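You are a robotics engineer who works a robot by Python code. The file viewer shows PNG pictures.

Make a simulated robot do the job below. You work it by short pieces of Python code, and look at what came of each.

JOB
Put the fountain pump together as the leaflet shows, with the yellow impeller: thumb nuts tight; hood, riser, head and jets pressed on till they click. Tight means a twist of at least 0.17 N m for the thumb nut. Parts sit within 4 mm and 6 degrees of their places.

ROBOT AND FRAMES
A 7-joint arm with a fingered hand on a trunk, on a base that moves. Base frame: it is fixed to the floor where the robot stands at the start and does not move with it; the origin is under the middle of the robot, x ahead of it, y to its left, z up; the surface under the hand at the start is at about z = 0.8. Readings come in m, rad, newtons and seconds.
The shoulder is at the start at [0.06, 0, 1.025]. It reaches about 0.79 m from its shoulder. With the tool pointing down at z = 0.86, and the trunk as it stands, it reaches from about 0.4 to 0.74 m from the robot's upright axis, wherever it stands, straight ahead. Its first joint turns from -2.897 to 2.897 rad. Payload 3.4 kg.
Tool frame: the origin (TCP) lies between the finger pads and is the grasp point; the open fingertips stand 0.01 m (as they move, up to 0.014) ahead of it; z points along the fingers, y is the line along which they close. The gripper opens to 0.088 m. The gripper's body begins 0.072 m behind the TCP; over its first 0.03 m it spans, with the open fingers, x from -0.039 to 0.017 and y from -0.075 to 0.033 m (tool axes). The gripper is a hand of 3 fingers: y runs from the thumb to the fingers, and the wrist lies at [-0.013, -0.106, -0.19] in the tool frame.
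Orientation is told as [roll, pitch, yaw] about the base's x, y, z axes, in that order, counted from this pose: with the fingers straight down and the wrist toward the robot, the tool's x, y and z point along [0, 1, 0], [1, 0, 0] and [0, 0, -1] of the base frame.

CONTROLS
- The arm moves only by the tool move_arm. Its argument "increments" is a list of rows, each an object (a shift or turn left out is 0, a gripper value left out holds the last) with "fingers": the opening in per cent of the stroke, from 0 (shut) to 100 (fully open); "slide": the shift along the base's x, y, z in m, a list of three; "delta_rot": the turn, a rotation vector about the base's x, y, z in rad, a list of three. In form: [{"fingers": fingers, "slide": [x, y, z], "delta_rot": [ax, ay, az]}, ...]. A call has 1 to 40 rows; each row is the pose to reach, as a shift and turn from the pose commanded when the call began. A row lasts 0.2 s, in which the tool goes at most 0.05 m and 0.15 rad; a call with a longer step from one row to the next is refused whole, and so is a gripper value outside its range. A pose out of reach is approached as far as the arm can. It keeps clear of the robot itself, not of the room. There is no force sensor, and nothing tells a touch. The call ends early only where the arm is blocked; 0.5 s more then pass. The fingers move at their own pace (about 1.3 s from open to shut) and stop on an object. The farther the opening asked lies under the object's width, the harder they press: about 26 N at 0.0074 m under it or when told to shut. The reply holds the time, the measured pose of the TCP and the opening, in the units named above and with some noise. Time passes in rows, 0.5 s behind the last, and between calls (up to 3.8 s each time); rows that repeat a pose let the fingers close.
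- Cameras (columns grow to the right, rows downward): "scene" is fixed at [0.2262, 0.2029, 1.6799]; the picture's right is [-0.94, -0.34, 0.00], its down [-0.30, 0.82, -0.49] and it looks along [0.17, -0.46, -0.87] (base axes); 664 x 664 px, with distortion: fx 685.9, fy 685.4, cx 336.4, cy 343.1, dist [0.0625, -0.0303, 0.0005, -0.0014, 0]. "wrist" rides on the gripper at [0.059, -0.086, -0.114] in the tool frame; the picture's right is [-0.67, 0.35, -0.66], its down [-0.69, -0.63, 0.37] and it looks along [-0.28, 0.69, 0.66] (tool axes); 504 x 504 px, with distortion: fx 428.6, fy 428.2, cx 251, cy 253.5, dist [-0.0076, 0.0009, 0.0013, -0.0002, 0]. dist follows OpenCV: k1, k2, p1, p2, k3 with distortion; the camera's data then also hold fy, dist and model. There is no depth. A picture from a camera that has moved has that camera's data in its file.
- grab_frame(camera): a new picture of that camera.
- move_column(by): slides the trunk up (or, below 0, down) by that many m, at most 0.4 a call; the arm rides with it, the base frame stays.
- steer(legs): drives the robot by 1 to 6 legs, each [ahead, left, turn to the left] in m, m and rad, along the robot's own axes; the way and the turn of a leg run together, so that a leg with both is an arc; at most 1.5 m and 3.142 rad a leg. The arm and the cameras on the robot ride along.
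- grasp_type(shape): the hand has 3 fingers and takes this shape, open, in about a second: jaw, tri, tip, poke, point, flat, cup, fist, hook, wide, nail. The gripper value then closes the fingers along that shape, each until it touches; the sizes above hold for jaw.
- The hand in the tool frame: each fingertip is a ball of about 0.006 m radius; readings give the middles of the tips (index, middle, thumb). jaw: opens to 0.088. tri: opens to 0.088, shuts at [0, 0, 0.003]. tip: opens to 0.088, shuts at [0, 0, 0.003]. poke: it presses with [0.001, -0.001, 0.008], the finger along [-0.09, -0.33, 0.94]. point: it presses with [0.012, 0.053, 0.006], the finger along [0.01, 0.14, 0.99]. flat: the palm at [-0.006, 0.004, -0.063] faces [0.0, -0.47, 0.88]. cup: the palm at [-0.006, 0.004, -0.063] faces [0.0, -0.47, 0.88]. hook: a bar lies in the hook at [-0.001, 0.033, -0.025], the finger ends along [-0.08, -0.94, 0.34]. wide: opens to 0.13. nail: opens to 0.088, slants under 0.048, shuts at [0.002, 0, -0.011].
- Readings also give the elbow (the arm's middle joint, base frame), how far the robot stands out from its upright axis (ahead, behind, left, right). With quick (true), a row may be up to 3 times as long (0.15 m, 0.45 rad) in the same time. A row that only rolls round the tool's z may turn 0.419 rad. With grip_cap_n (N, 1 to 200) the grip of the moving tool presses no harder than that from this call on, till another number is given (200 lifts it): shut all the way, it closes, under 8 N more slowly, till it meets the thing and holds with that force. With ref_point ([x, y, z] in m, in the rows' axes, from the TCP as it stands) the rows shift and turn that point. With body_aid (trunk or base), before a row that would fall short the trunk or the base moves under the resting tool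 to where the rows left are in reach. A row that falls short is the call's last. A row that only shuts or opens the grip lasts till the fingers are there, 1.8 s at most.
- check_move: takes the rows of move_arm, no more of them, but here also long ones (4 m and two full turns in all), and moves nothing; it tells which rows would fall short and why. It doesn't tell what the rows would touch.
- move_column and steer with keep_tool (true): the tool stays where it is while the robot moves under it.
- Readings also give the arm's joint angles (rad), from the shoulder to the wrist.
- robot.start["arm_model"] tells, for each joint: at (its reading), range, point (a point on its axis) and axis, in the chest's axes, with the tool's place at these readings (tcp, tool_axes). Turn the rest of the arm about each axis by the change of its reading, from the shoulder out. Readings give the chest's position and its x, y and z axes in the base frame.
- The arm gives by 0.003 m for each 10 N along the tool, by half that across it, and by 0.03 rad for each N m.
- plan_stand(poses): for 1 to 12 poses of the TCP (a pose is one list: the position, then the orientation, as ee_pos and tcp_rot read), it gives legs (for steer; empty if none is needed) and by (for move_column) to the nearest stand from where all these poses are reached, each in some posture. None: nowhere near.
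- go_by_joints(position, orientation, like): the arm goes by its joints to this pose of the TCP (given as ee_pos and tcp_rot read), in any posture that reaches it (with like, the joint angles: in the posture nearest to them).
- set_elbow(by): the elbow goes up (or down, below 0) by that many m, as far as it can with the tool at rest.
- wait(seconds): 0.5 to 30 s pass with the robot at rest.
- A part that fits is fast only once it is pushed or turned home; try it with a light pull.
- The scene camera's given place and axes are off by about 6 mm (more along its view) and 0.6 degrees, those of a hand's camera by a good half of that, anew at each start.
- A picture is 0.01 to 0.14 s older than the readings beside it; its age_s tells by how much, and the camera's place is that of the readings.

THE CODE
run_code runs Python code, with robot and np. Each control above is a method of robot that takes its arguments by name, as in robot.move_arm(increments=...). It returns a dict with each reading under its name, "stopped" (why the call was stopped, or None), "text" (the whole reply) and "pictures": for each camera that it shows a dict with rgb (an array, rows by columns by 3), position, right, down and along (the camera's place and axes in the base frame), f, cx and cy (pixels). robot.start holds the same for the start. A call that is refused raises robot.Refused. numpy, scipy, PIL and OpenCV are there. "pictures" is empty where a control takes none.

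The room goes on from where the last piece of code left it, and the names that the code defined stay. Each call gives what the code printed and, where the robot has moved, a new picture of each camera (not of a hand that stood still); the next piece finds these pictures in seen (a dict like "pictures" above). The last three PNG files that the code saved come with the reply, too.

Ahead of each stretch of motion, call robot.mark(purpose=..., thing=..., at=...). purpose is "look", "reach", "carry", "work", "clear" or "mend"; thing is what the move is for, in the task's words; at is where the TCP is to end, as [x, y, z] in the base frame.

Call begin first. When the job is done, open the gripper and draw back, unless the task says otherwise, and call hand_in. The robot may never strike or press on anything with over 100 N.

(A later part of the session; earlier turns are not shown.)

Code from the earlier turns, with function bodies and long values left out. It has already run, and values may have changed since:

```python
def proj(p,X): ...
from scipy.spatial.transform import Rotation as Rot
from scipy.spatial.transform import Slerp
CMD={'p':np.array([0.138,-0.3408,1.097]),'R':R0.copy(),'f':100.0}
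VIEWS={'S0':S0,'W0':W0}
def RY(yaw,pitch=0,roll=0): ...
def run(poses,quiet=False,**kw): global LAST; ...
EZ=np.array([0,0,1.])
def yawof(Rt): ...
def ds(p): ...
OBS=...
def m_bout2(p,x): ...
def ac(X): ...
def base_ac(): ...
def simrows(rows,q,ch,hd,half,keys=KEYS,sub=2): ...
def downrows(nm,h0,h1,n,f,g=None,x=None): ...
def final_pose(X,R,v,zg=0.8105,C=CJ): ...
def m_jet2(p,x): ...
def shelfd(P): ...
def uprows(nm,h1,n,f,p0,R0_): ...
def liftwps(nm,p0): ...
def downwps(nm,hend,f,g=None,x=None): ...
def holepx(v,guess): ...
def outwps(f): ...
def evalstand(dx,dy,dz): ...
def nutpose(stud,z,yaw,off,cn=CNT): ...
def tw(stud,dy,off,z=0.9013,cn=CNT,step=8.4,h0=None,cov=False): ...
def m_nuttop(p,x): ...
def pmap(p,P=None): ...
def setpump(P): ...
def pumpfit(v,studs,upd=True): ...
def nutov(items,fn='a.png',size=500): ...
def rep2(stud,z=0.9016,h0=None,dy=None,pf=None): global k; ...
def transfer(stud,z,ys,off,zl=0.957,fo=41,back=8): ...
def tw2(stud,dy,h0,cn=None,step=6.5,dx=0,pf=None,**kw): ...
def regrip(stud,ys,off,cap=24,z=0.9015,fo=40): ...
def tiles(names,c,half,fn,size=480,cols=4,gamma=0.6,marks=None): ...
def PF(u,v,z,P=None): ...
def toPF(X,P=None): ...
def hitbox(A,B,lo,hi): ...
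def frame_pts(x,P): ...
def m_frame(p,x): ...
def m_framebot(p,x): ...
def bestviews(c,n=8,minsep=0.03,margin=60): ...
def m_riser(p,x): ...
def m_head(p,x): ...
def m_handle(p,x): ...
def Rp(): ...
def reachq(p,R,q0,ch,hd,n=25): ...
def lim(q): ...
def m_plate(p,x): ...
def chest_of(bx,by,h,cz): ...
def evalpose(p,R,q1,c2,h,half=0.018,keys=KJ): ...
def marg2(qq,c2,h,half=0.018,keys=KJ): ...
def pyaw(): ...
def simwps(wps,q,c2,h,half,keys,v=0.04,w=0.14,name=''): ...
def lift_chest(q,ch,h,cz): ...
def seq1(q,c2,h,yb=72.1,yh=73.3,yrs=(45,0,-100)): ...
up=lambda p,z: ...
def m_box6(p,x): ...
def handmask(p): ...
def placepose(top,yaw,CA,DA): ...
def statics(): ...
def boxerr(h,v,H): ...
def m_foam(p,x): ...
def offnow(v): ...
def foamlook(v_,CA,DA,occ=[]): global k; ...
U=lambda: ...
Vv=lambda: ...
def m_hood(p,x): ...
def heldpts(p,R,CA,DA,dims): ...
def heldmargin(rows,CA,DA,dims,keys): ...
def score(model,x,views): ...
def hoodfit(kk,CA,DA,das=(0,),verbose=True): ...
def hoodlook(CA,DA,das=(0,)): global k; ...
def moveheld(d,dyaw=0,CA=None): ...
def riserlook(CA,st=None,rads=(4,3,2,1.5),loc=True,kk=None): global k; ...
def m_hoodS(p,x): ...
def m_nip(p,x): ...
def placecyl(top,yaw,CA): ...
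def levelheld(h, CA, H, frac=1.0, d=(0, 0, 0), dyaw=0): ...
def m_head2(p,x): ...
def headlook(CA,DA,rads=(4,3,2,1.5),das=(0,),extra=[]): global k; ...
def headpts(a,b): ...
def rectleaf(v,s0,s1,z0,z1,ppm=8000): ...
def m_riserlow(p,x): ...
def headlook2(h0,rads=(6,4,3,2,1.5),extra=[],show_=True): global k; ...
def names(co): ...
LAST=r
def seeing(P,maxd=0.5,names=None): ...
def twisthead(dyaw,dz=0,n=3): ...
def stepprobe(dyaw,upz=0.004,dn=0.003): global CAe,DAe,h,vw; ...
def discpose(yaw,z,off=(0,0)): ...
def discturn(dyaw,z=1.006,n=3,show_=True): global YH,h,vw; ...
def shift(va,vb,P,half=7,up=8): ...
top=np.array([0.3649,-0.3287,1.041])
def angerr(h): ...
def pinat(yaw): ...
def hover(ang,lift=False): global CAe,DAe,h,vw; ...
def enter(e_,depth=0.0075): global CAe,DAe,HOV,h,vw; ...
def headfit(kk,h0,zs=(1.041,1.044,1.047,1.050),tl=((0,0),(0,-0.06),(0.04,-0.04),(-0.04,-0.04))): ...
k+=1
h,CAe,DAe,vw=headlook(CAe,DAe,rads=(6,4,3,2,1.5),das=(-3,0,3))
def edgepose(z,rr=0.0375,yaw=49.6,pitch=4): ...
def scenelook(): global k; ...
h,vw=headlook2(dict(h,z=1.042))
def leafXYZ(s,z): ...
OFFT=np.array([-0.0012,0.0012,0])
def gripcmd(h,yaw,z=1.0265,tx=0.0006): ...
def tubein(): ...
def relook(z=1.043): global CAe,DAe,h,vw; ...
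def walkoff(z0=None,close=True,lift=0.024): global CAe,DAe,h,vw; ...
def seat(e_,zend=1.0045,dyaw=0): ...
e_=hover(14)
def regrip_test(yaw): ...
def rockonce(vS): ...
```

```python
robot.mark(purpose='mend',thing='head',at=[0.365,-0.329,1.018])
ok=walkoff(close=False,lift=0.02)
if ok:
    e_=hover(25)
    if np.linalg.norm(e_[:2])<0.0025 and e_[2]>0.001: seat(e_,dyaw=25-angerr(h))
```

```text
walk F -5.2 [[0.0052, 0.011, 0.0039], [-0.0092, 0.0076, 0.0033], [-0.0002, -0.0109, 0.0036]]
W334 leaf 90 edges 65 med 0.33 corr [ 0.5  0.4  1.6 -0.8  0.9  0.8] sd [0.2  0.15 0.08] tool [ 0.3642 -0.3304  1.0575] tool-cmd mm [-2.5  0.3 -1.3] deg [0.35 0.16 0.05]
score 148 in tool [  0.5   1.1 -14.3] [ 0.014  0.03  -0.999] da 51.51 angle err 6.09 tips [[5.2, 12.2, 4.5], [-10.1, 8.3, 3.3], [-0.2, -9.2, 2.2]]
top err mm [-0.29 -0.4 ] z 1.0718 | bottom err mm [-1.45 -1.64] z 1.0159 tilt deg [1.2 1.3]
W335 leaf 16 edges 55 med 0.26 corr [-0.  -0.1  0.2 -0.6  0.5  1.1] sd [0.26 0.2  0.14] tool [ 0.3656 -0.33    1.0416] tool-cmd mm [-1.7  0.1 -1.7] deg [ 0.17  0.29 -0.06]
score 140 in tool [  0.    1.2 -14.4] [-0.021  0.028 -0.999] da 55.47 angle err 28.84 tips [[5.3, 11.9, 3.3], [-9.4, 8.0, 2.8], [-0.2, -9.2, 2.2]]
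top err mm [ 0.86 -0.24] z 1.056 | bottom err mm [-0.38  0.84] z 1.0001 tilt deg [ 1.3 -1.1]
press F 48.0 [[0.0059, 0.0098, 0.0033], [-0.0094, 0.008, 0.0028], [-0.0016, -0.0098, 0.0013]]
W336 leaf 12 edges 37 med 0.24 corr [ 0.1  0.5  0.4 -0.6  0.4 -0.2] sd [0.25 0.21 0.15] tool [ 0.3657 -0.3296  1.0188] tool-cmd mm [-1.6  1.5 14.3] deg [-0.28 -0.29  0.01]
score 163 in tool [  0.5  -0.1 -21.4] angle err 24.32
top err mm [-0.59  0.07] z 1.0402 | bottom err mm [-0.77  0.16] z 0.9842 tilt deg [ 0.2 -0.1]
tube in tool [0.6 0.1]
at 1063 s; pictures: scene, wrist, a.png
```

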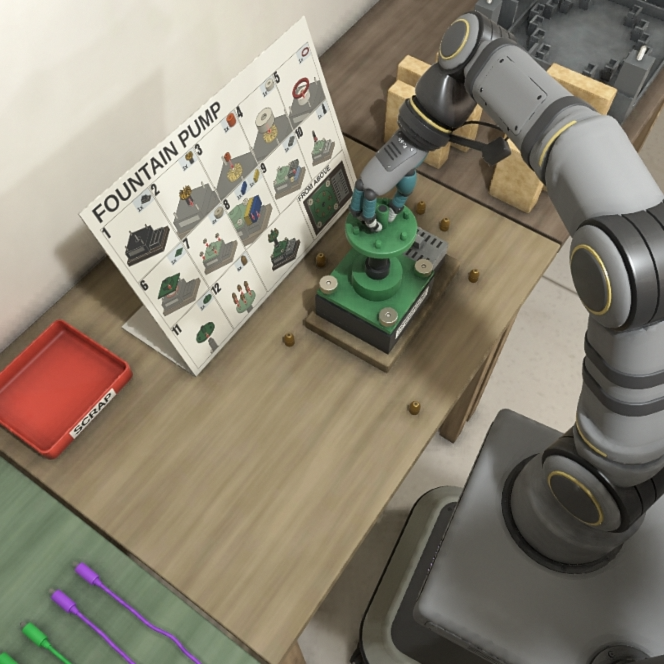

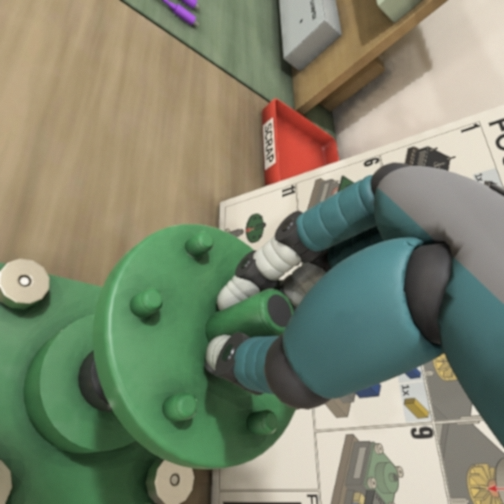

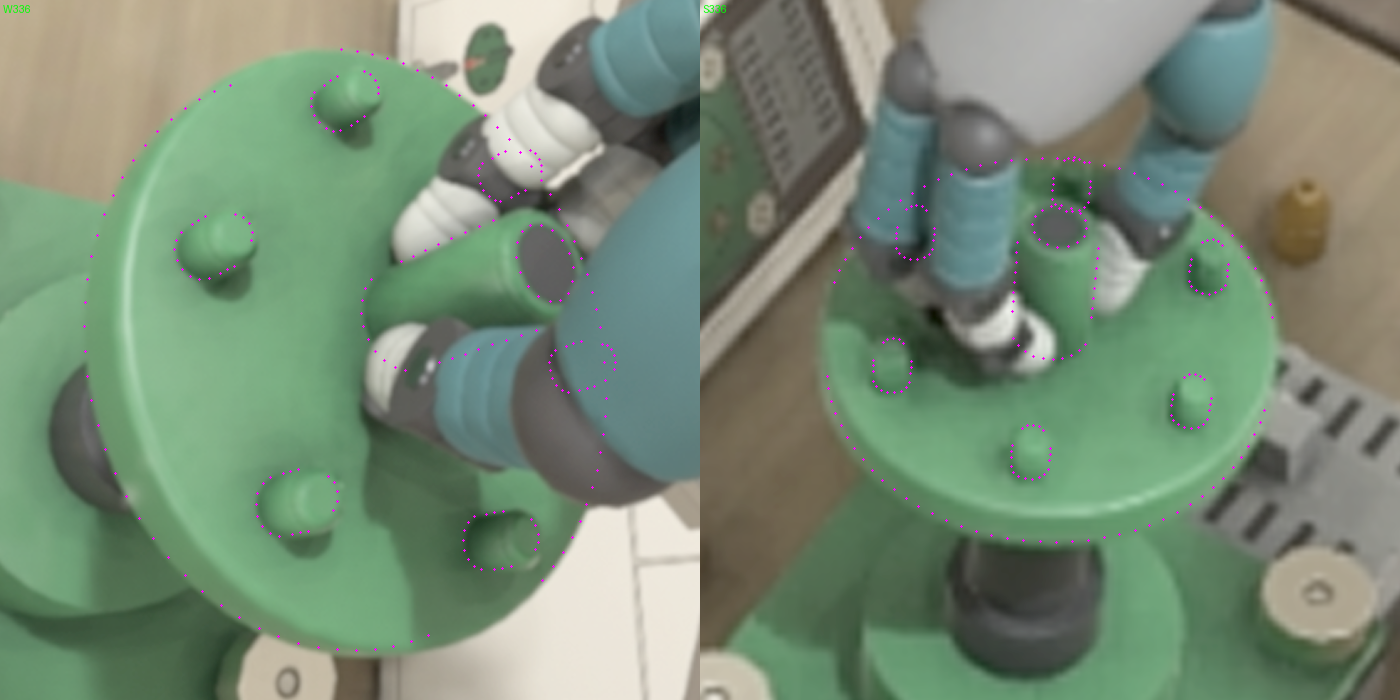

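```python
import inspect
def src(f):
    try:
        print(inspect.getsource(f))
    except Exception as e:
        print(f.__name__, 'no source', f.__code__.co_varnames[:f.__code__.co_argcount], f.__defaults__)
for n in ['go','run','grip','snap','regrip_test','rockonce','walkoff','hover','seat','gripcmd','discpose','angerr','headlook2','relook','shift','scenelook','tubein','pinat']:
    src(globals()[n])
print(CMD, k)
print({k_:(v_ if k_ not in ('pictures','text') else None) for k_,v_ in LAST.items()})
```

```text
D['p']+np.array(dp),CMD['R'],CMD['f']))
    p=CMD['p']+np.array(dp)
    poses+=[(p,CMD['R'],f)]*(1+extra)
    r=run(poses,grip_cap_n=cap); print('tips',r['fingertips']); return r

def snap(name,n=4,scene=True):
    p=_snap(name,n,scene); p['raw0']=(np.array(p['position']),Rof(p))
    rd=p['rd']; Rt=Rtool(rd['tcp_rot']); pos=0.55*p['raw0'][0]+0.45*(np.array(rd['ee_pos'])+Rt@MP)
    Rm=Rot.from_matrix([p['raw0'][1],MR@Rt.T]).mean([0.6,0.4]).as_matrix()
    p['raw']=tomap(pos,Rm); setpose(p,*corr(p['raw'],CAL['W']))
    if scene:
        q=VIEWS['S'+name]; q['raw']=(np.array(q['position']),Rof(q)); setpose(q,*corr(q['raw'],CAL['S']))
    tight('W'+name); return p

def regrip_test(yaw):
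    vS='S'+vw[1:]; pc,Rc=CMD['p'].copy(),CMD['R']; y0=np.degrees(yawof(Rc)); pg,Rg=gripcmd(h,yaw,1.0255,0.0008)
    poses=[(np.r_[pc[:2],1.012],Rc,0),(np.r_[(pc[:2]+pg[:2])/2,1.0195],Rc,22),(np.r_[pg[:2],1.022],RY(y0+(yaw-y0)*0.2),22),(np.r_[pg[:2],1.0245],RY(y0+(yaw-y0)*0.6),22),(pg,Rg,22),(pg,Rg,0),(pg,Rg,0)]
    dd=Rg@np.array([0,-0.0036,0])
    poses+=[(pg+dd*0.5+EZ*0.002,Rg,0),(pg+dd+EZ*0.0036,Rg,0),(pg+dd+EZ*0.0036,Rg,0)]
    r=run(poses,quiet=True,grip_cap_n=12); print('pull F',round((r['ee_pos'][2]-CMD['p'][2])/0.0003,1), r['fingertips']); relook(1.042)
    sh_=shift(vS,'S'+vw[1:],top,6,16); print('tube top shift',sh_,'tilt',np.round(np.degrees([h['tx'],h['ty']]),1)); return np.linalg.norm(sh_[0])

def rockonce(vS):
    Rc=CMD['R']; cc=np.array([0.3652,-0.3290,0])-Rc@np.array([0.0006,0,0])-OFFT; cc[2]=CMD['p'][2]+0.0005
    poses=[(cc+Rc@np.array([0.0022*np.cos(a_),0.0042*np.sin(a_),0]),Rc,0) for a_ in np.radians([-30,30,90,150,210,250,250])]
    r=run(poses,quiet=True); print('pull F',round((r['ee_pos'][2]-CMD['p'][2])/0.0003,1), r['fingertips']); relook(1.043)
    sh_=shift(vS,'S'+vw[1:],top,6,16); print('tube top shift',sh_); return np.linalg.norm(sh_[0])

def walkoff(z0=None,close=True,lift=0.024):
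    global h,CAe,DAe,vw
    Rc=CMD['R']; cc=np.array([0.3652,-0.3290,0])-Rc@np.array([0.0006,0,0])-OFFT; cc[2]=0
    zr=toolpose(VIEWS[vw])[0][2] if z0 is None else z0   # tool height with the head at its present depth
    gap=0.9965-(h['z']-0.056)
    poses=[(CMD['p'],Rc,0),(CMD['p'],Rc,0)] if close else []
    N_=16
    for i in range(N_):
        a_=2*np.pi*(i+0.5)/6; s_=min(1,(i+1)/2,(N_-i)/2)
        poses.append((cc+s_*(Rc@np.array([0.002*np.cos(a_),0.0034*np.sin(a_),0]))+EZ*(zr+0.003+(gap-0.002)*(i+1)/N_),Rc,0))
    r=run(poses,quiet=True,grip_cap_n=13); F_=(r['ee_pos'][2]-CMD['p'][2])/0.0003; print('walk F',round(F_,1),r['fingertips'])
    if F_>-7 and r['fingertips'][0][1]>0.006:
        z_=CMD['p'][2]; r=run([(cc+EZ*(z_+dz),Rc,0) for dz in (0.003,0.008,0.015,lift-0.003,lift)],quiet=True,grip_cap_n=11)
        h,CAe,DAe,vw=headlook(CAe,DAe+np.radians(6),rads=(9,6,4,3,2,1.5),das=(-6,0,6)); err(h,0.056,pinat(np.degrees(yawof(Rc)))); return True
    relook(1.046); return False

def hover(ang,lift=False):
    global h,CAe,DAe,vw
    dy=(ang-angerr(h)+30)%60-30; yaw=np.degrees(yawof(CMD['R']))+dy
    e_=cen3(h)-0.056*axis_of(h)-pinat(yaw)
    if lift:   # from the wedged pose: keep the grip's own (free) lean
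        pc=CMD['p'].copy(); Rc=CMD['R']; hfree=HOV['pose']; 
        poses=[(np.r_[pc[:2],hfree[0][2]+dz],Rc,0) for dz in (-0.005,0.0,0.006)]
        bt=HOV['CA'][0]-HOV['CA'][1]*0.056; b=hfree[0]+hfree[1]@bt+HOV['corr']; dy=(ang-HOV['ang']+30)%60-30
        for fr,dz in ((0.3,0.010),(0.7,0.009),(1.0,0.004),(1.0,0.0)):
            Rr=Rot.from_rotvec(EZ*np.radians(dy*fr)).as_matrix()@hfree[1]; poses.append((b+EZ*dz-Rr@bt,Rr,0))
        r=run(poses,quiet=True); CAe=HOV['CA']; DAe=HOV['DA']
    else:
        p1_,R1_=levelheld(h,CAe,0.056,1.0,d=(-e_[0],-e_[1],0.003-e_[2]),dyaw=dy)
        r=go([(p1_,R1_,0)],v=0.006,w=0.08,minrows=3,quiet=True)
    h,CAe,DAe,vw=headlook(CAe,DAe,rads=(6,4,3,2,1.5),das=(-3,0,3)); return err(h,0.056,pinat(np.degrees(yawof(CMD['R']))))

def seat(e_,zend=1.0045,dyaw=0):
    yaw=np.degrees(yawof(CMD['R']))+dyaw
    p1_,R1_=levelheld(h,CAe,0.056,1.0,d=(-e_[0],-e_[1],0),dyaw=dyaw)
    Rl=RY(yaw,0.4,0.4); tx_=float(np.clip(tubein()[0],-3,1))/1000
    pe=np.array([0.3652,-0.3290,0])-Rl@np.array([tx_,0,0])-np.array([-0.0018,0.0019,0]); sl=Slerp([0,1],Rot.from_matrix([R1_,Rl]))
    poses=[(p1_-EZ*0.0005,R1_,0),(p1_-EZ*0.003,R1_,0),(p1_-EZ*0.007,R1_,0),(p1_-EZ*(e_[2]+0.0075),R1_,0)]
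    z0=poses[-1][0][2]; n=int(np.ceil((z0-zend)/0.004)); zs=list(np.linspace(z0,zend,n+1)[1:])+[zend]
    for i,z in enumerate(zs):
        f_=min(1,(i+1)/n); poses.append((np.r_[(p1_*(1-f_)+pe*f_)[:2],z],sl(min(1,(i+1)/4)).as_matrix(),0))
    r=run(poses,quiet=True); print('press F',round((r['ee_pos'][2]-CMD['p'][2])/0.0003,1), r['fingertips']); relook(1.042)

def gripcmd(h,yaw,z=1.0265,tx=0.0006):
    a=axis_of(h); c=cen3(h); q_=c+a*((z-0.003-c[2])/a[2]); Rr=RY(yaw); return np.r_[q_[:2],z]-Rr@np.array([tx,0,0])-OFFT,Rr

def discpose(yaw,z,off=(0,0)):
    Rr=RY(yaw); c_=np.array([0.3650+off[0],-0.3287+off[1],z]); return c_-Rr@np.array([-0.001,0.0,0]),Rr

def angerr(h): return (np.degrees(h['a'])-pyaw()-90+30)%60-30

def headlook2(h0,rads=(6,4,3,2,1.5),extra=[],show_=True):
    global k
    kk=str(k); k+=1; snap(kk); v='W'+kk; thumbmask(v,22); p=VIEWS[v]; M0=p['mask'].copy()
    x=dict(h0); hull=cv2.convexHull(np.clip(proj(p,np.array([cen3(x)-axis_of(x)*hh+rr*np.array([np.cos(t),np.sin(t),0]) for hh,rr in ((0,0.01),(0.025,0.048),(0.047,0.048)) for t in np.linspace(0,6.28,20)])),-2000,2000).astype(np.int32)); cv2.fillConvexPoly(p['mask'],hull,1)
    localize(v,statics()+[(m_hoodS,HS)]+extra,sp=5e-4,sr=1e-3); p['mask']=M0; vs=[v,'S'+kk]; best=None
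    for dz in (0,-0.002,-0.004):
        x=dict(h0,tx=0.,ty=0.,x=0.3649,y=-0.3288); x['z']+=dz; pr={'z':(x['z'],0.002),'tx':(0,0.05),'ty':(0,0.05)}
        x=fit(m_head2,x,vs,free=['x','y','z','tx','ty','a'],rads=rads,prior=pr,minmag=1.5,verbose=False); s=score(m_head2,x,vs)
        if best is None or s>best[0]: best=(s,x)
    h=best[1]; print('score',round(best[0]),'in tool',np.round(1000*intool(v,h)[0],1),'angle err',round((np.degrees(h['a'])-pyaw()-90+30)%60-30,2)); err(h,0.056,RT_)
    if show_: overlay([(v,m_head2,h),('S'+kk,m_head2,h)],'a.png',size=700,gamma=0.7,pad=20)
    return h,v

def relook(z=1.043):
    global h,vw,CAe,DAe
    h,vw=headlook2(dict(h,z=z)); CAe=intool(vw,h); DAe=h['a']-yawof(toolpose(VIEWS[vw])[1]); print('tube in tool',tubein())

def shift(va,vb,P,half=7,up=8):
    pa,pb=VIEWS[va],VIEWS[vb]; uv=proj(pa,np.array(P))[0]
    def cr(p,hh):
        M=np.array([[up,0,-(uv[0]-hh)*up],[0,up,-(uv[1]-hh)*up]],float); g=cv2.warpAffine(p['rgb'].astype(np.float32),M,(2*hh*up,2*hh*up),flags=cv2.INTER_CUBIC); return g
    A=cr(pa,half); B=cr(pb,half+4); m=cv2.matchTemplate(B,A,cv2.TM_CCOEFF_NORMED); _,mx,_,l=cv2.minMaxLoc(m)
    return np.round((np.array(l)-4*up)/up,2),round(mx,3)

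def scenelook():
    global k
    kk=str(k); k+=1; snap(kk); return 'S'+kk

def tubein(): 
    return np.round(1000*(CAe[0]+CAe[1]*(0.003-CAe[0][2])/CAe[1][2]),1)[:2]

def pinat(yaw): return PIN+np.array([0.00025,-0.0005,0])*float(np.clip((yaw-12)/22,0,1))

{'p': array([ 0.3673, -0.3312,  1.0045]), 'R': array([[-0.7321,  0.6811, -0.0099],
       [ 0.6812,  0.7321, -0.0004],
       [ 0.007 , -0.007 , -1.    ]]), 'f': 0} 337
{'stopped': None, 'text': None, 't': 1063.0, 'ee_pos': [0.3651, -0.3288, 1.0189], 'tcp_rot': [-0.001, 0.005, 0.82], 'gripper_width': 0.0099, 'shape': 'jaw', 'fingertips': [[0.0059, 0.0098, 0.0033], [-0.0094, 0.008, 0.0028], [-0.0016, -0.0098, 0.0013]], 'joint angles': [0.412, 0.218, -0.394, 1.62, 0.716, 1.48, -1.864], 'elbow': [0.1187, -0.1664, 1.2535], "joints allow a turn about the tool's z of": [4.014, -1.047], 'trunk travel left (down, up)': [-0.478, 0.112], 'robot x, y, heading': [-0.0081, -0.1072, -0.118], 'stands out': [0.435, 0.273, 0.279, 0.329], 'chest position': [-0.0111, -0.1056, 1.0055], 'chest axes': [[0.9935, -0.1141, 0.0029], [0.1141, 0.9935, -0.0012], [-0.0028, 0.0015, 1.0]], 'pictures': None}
at 1063 s; pictures: none, as the robot has not moved
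```

```python
import os,glob
print(sorted([(f,os.path.getsize(f)//1000) for f in glob.glob('*.png')]), os.getcwd())
print([v for v in VIEWS if not (v[1:].isdigit())])
print({kk_:(type(v_).__name__) for kk_,v_ in OBS.items()})
print(OBS['leaf'] if not hasattr(OBS['leaf'],'shape') else (OBS['leaf'].min(0),OBS['leaf'].max(0)))
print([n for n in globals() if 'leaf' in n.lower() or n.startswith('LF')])
# which wrist views see the pin top, with distance
P=np.array([0.365,-0.3287,0.995])
for v,p in VIEWS.items():
    if v[0]=='W' and v[1:].isdigit() and 255<=int(v[1:])<=300:
        uv=proj(p,P)[0]; d=np.linalg.norm(P-np.array(p['position'])); print(v,np.round(uv),round(d,3),np.round(p['rd']['ee_pos'],3),round(np.degrees(p['rd']['tcp_rot'][2])),end=' | ')
```

```text
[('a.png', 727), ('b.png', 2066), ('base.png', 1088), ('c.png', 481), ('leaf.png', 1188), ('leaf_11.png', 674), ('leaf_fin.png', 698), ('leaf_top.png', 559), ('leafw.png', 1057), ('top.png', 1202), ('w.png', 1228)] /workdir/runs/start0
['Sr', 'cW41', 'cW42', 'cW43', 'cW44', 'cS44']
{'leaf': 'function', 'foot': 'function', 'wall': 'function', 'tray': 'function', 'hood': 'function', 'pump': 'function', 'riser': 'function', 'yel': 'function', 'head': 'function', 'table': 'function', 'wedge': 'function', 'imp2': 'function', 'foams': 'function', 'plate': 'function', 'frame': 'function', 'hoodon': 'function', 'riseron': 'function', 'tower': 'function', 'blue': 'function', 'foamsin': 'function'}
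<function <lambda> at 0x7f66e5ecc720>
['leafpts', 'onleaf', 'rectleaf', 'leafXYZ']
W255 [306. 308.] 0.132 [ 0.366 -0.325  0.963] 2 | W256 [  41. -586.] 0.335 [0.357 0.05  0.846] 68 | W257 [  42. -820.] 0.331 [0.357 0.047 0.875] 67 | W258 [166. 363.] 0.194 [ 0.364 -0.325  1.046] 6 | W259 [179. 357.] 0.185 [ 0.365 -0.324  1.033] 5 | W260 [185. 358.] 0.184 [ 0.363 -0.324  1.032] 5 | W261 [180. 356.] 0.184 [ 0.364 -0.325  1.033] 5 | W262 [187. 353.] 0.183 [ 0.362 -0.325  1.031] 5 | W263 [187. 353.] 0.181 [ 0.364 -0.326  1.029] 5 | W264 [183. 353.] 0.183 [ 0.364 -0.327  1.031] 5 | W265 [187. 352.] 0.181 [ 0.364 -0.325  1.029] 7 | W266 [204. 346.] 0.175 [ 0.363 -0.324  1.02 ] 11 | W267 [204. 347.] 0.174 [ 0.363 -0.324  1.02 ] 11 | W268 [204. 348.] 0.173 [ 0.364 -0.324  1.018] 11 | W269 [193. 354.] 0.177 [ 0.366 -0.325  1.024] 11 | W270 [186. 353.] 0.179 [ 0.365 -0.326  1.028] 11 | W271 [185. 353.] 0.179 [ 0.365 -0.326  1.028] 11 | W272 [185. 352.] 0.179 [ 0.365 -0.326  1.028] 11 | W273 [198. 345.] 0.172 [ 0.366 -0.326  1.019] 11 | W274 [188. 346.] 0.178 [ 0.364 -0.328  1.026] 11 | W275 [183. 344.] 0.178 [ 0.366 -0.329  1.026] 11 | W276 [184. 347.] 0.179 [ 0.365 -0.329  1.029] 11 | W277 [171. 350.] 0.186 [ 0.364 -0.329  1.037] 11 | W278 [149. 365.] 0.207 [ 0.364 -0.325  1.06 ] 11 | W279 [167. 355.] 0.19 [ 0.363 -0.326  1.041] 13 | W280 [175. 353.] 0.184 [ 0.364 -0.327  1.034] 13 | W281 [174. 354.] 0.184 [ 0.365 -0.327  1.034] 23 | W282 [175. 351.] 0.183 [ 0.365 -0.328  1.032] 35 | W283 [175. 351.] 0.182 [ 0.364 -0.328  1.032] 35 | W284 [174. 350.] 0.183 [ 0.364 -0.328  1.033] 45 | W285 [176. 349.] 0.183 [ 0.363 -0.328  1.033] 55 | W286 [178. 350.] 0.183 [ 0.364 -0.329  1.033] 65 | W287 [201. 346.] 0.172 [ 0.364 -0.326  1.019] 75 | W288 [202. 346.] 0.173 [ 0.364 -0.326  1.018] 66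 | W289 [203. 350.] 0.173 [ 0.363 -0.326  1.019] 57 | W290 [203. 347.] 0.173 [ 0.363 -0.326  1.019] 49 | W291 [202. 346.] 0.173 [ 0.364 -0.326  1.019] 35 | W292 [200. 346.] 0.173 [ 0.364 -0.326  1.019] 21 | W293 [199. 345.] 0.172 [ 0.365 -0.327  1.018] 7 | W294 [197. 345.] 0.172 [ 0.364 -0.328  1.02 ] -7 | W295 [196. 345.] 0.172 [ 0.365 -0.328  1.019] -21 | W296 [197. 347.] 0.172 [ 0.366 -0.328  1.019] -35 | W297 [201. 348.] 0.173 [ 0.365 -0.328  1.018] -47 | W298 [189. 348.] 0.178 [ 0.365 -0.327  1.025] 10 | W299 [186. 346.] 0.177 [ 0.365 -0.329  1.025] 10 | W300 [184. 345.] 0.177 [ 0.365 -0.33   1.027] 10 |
at 1063 s; pictures: none, as the robot has not moved
```

View /workdir/runs/start0/leaf.png

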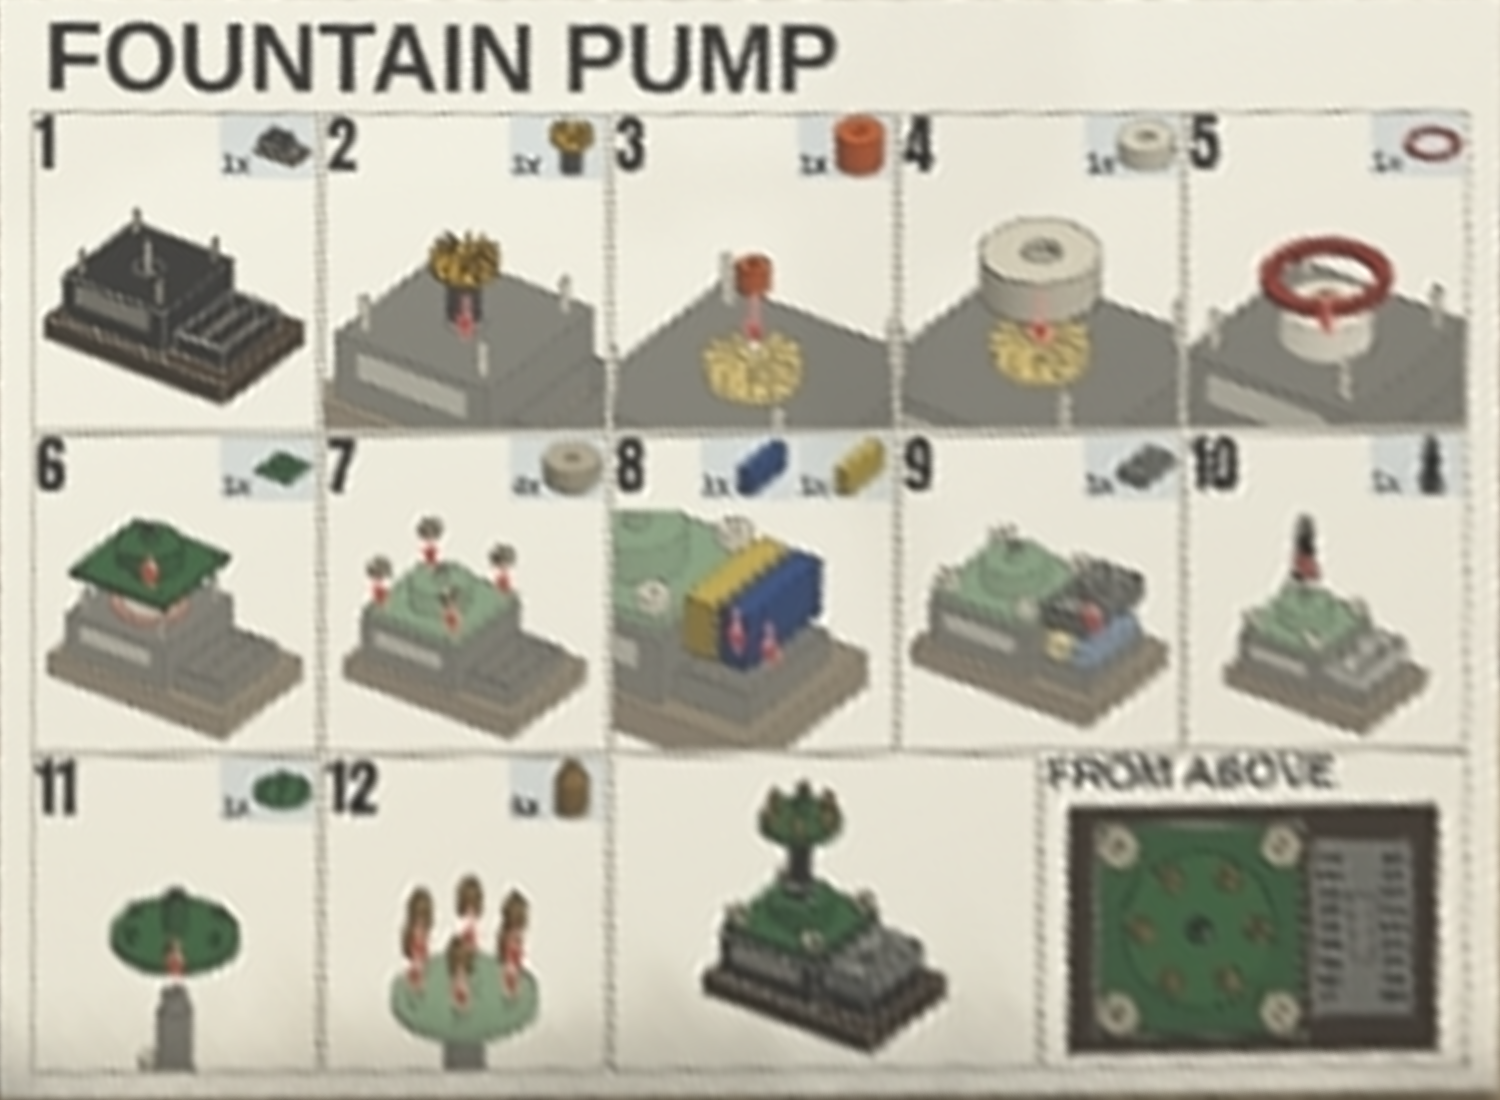

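View /workdir/runs/start0/leaf_11.png

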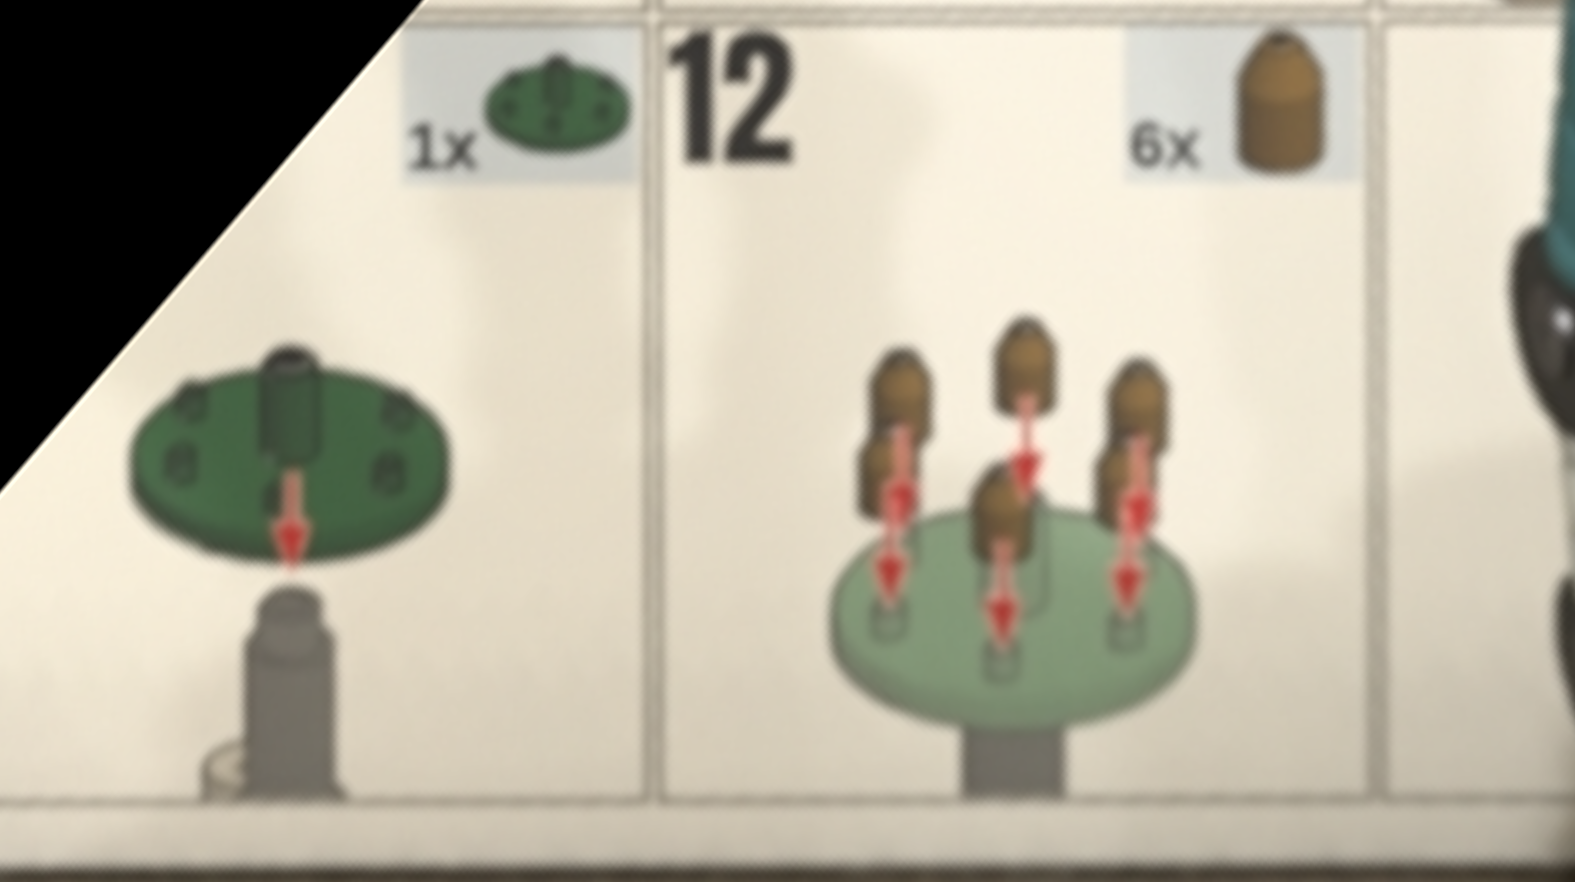

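View /workdir/runs/start0/leaf_fin.png

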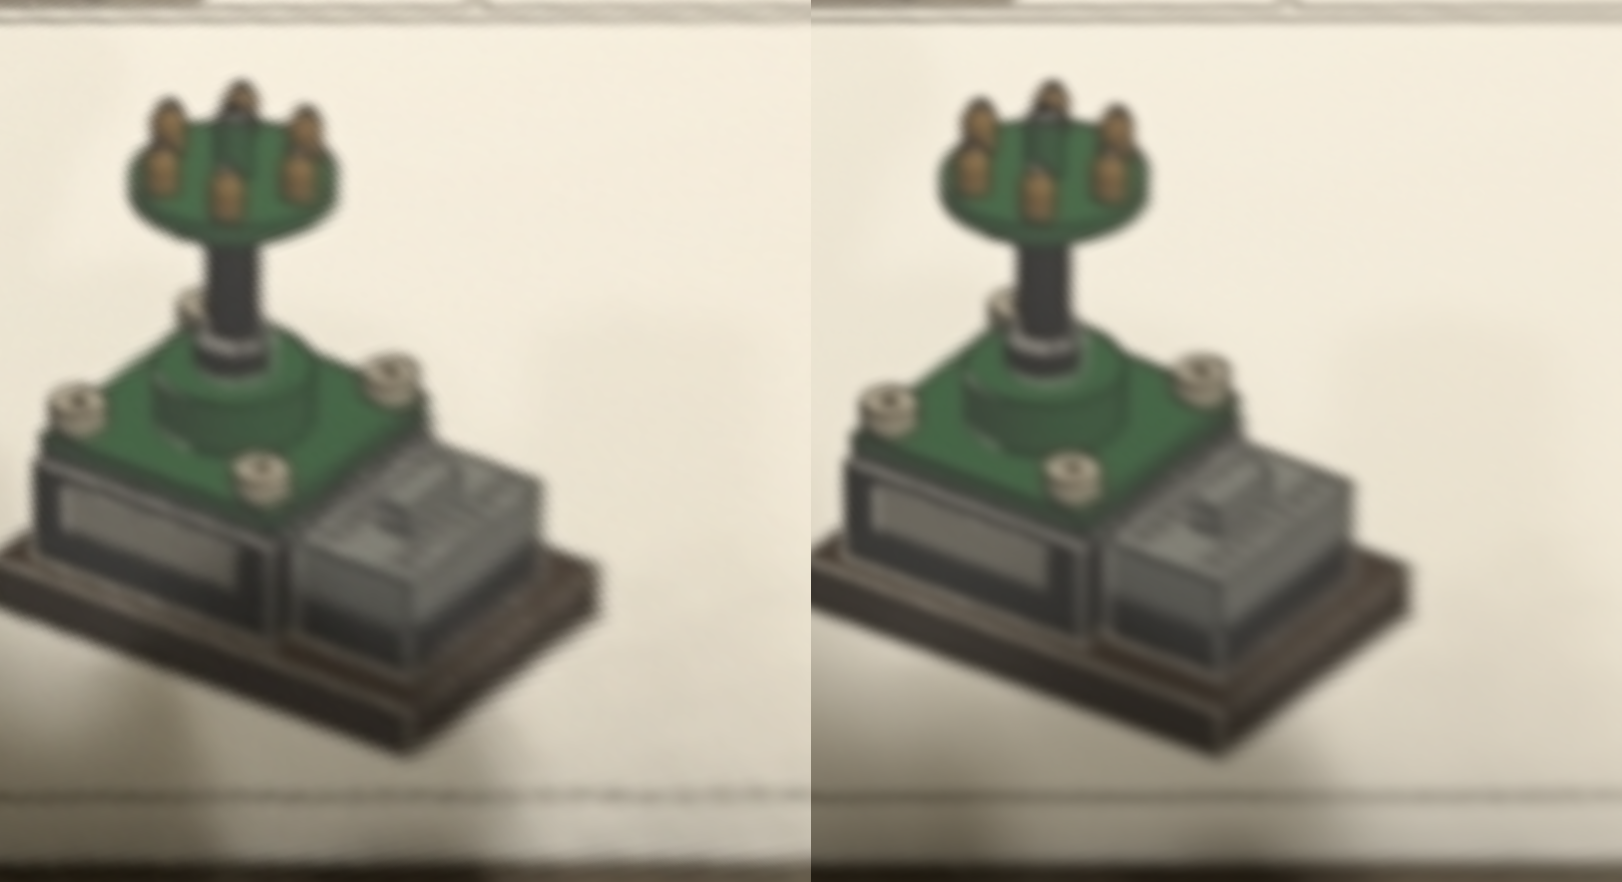

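View /workdir/runs/start0/a.png

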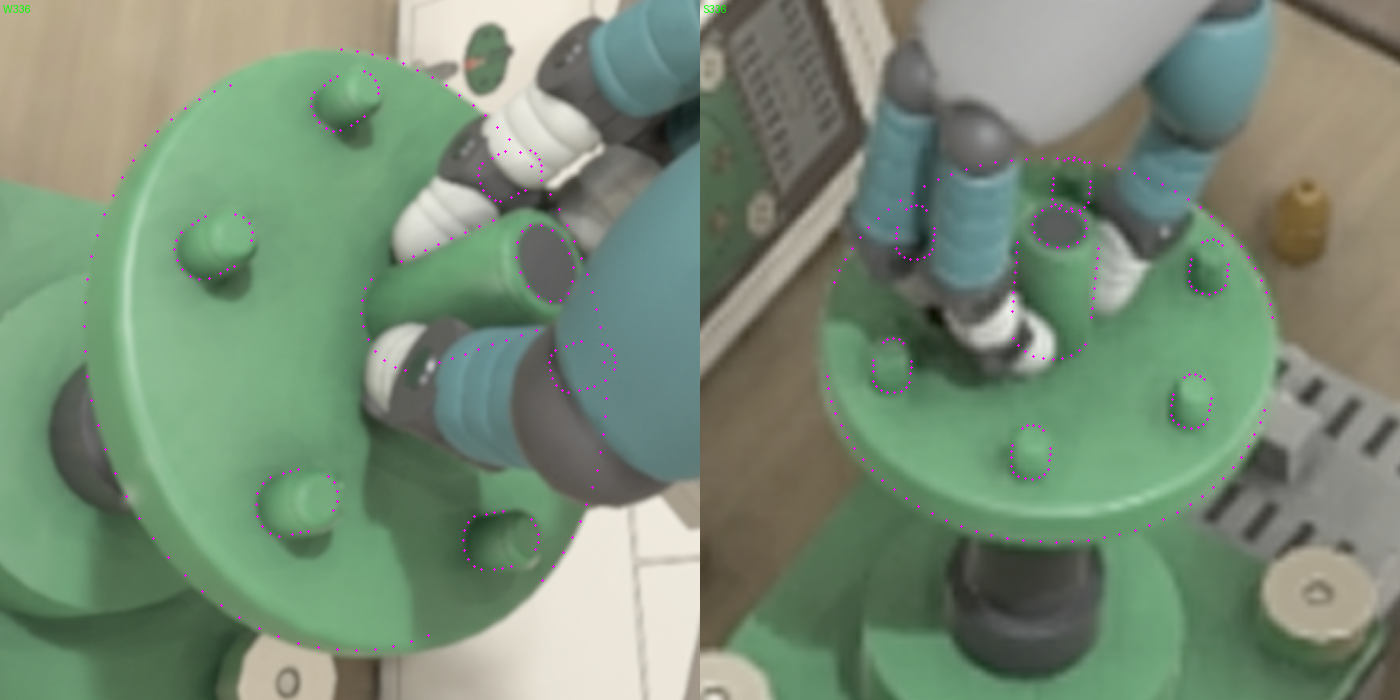

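```python
P=np.array([0.365,-0.3287,0.99])
for v,p in VIEWS.items():
    if v[0]=='W' and v[1:].isdigit() and 240<=int(v[1:])<=257:
        uv=proj(p,P)[0]; d=np.linalg.norm(P-np.array(p['position'])); print(v,np.round(uv),round(d,3),np.round(p['rd']['ee_pos'],3),round(np.degrees(p['rd']['tcp_rot'][2])))
tiles(['W252','W253','W254','W255','S254','S255','S256','S257'],P,0.025,'b.png',size=480,gamma=0.55)
print([ (n,globals()[n]) for n in ('RD','RDm','RS','RI') if n in globals()])
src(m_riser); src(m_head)
```

```text
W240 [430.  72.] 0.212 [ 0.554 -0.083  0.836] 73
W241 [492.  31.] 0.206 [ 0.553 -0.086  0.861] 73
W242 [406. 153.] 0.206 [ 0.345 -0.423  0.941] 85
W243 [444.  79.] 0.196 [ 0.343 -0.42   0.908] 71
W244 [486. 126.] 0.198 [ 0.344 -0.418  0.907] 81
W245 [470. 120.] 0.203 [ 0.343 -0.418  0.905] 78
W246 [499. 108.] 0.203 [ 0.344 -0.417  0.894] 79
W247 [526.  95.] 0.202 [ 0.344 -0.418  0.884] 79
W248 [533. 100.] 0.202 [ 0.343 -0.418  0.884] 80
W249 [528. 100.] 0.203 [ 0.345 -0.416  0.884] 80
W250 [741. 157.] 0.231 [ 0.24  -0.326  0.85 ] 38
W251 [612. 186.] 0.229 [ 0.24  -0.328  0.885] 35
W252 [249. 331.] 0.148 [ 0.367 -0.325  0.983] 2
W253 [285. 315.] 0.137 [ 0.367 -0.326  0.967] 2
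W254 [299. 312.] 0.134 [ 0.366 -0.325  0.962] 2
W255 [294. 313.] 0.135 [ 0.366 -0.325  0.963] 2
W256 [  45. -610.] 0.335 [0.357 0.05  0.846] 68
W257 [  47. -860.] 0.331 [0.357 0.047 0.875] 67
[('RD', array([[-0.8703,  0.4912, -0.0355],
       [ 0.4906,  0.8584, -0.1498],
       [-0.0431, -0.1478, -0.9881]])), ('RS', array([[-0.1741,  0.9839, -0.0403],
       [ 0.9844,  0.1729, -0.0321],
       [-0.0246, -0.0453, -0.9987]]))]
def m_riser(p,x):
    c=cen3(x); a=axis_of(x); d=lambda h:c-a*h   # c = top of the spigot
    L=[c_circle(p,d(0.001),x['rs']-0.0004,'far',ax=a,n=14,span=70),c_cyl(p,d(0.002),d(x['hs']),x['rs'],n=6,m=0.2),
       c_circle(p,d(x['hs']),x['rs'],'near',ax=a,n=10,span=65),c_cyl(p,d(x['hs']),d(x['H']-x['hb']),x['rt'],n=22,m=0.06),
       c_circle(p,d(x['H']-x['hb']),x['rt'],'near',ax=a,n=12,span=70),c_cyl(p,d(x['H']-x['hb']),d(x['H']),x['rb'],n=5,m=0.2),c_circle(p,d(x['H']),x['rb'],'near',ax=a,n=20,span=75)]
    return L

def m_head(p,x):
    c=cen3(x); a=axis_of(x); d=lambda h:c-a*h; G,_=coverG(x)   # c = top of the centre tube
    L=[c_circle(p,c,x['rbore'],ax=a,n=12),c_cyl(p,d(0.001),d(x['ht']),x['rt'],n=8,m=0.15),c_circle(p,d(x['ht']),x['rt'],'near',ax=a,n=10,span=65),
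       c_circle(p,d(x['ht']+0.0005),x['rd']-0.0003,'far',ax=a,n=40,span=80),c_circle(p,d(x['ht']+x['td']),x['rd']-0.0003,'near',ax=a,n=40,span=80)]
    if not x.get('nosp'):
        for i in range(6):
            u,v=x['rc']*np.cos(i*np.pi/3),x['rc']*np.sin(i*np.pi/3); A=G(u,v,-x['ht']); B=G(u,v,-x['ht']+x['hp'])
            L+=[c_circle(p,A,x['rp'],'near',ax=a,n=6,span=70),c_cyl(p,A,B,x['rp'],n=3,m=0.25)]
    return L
at 1063 s; pictures: b.png
```

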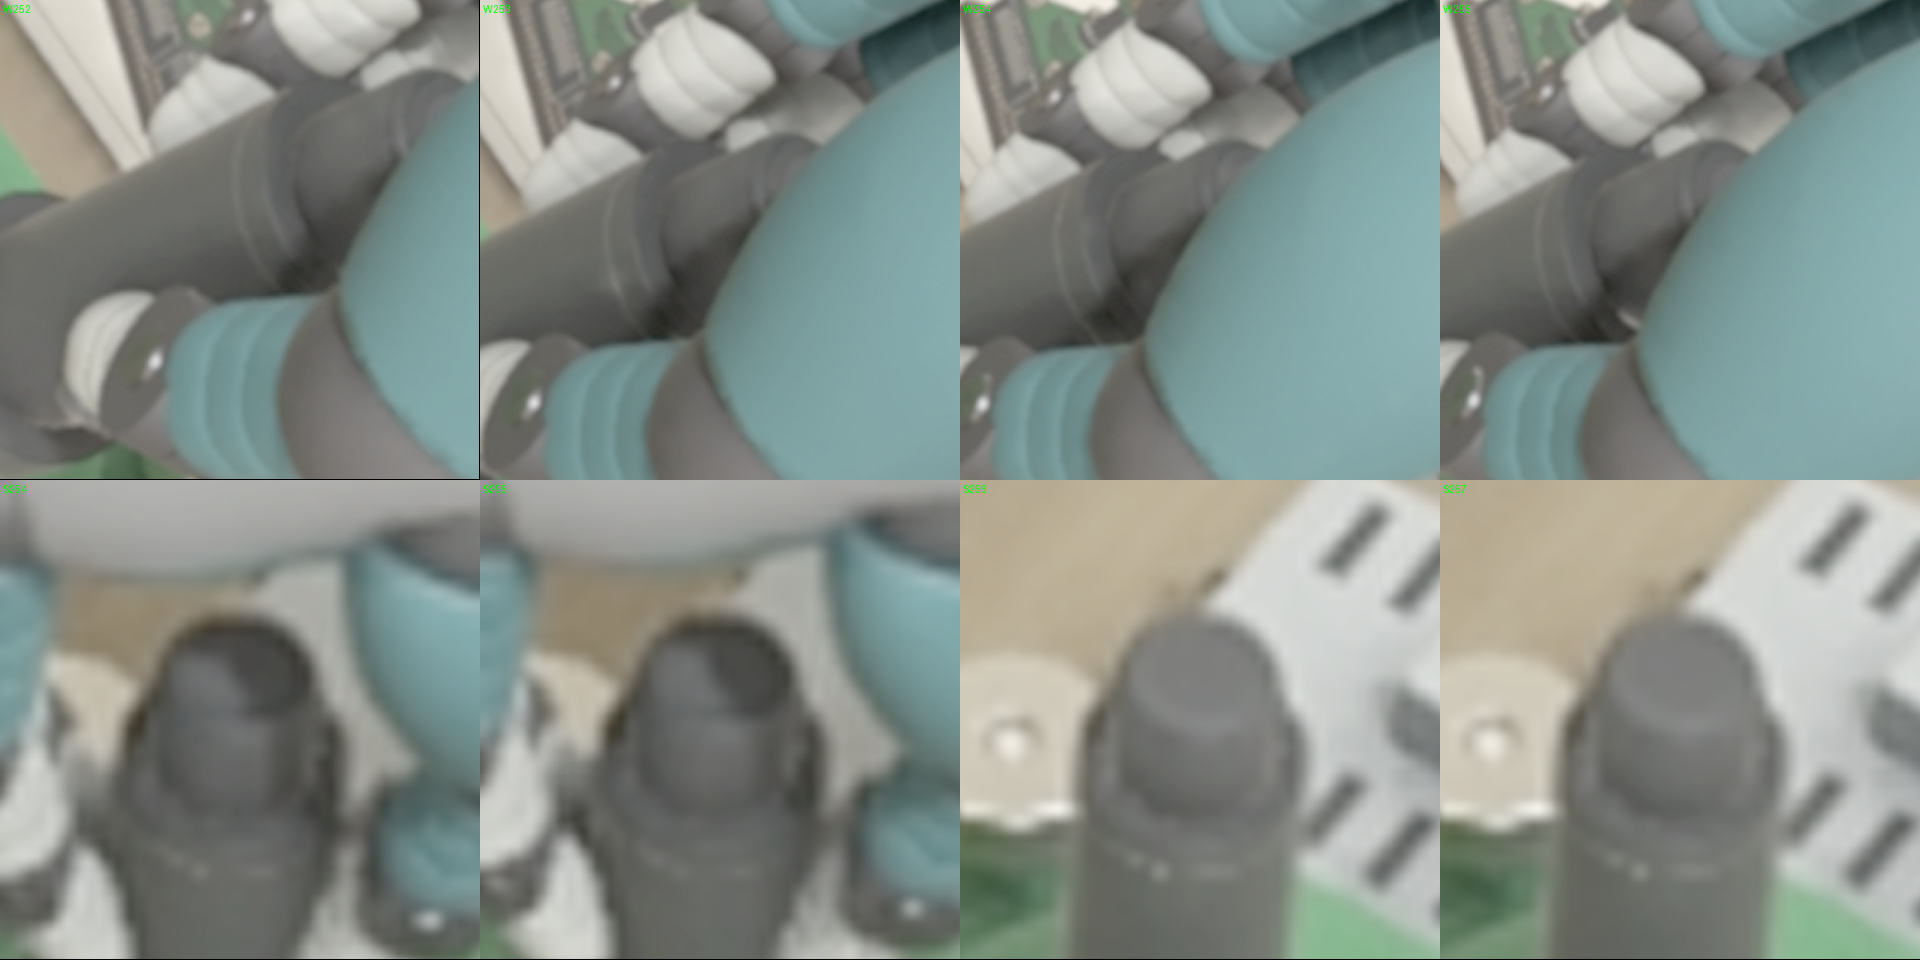

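```python
P=np.array([0.357,0.05,0.83])
c=[]
for v,p in VIEWS.items():
    if v[0]=='W' and v[1:].isdigit():
        uv=proj(p,P)[0]; dd=P-np.array(p['position']); d=np.linalg.norm(dd)
        if 20<uv[0]<484 and 20<uv[1]<484 and dd@np.array(p['along'])>0 and int(v[1:])<=257: c.append((round(np.degrees(np.arcsin(-dd[2]/d))),v,round(d,2)))
print(sorted(c)[:30])
names=[x[1] for x in sorted(c)[:6]]+['S250','W256']
tiles(names,P,0.06,'b.png',size=480,gamma=0.6)
for n in globals().copy():
    v_=globals()[n]
    if isinstance(v_,dict) and 'rs' in v_ and 'hs' in v_: print(n,{a:round(float(b),4) for a,b in v_.items() if np.isscalar(b)})
```

```text
[(22, 'W242', np.float64(0.6)), (24, 'W212', np.float64(0.44)), (24, 'W69', np.float64(0.45)), (26, 'W62', np.float64(0.46)), (26, 'W63', np.float64(0.46)), (26, 'W64', np.float64(0.45)), (44, 'W160', np.float64(0.6)), (51, 'W256', np.float64(0.16)), (56, 'W257', np.float64(0.19))]
RIS {'x': 0.2391, 'y': -0.3295, 'z': 0.8837, 'rs': 0.009, 'hs': 0.0134, 'rt': 0.0123, 'H': 0.0833, 'hb': 0.0154, 'rb': 0.0167}
RD_ {'rs': 0.009, 'hs': 0.0134, 'rt': 0.0123, 'H': 0.0833, 'hb': 0.0154, 'rb': 0.0167}
RS_ {'rs': 0.009, 'hs': 0.0134, 'rt': 0.0123, 'H': 0.0833, 'hb': 0.0154, 'rb': 0.0167, 'x': 0.3658, 'y': -0.329, 'z': 0.9974, 'tx': 0.0062, 'ty': -0.0027}
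RSs {'rs': 0.009, 'hs': 0.0134, 'rt': 0.0123, 'H': 0.0833, 'hb': 0.0154, 'rb': 0.0167, 'x': 0.3656, 'y': -0.3289, 'z': 0.9974, 'tx': 0.0005, 'ty': -0.0022}
at 1063 s; pictures: b.png
```

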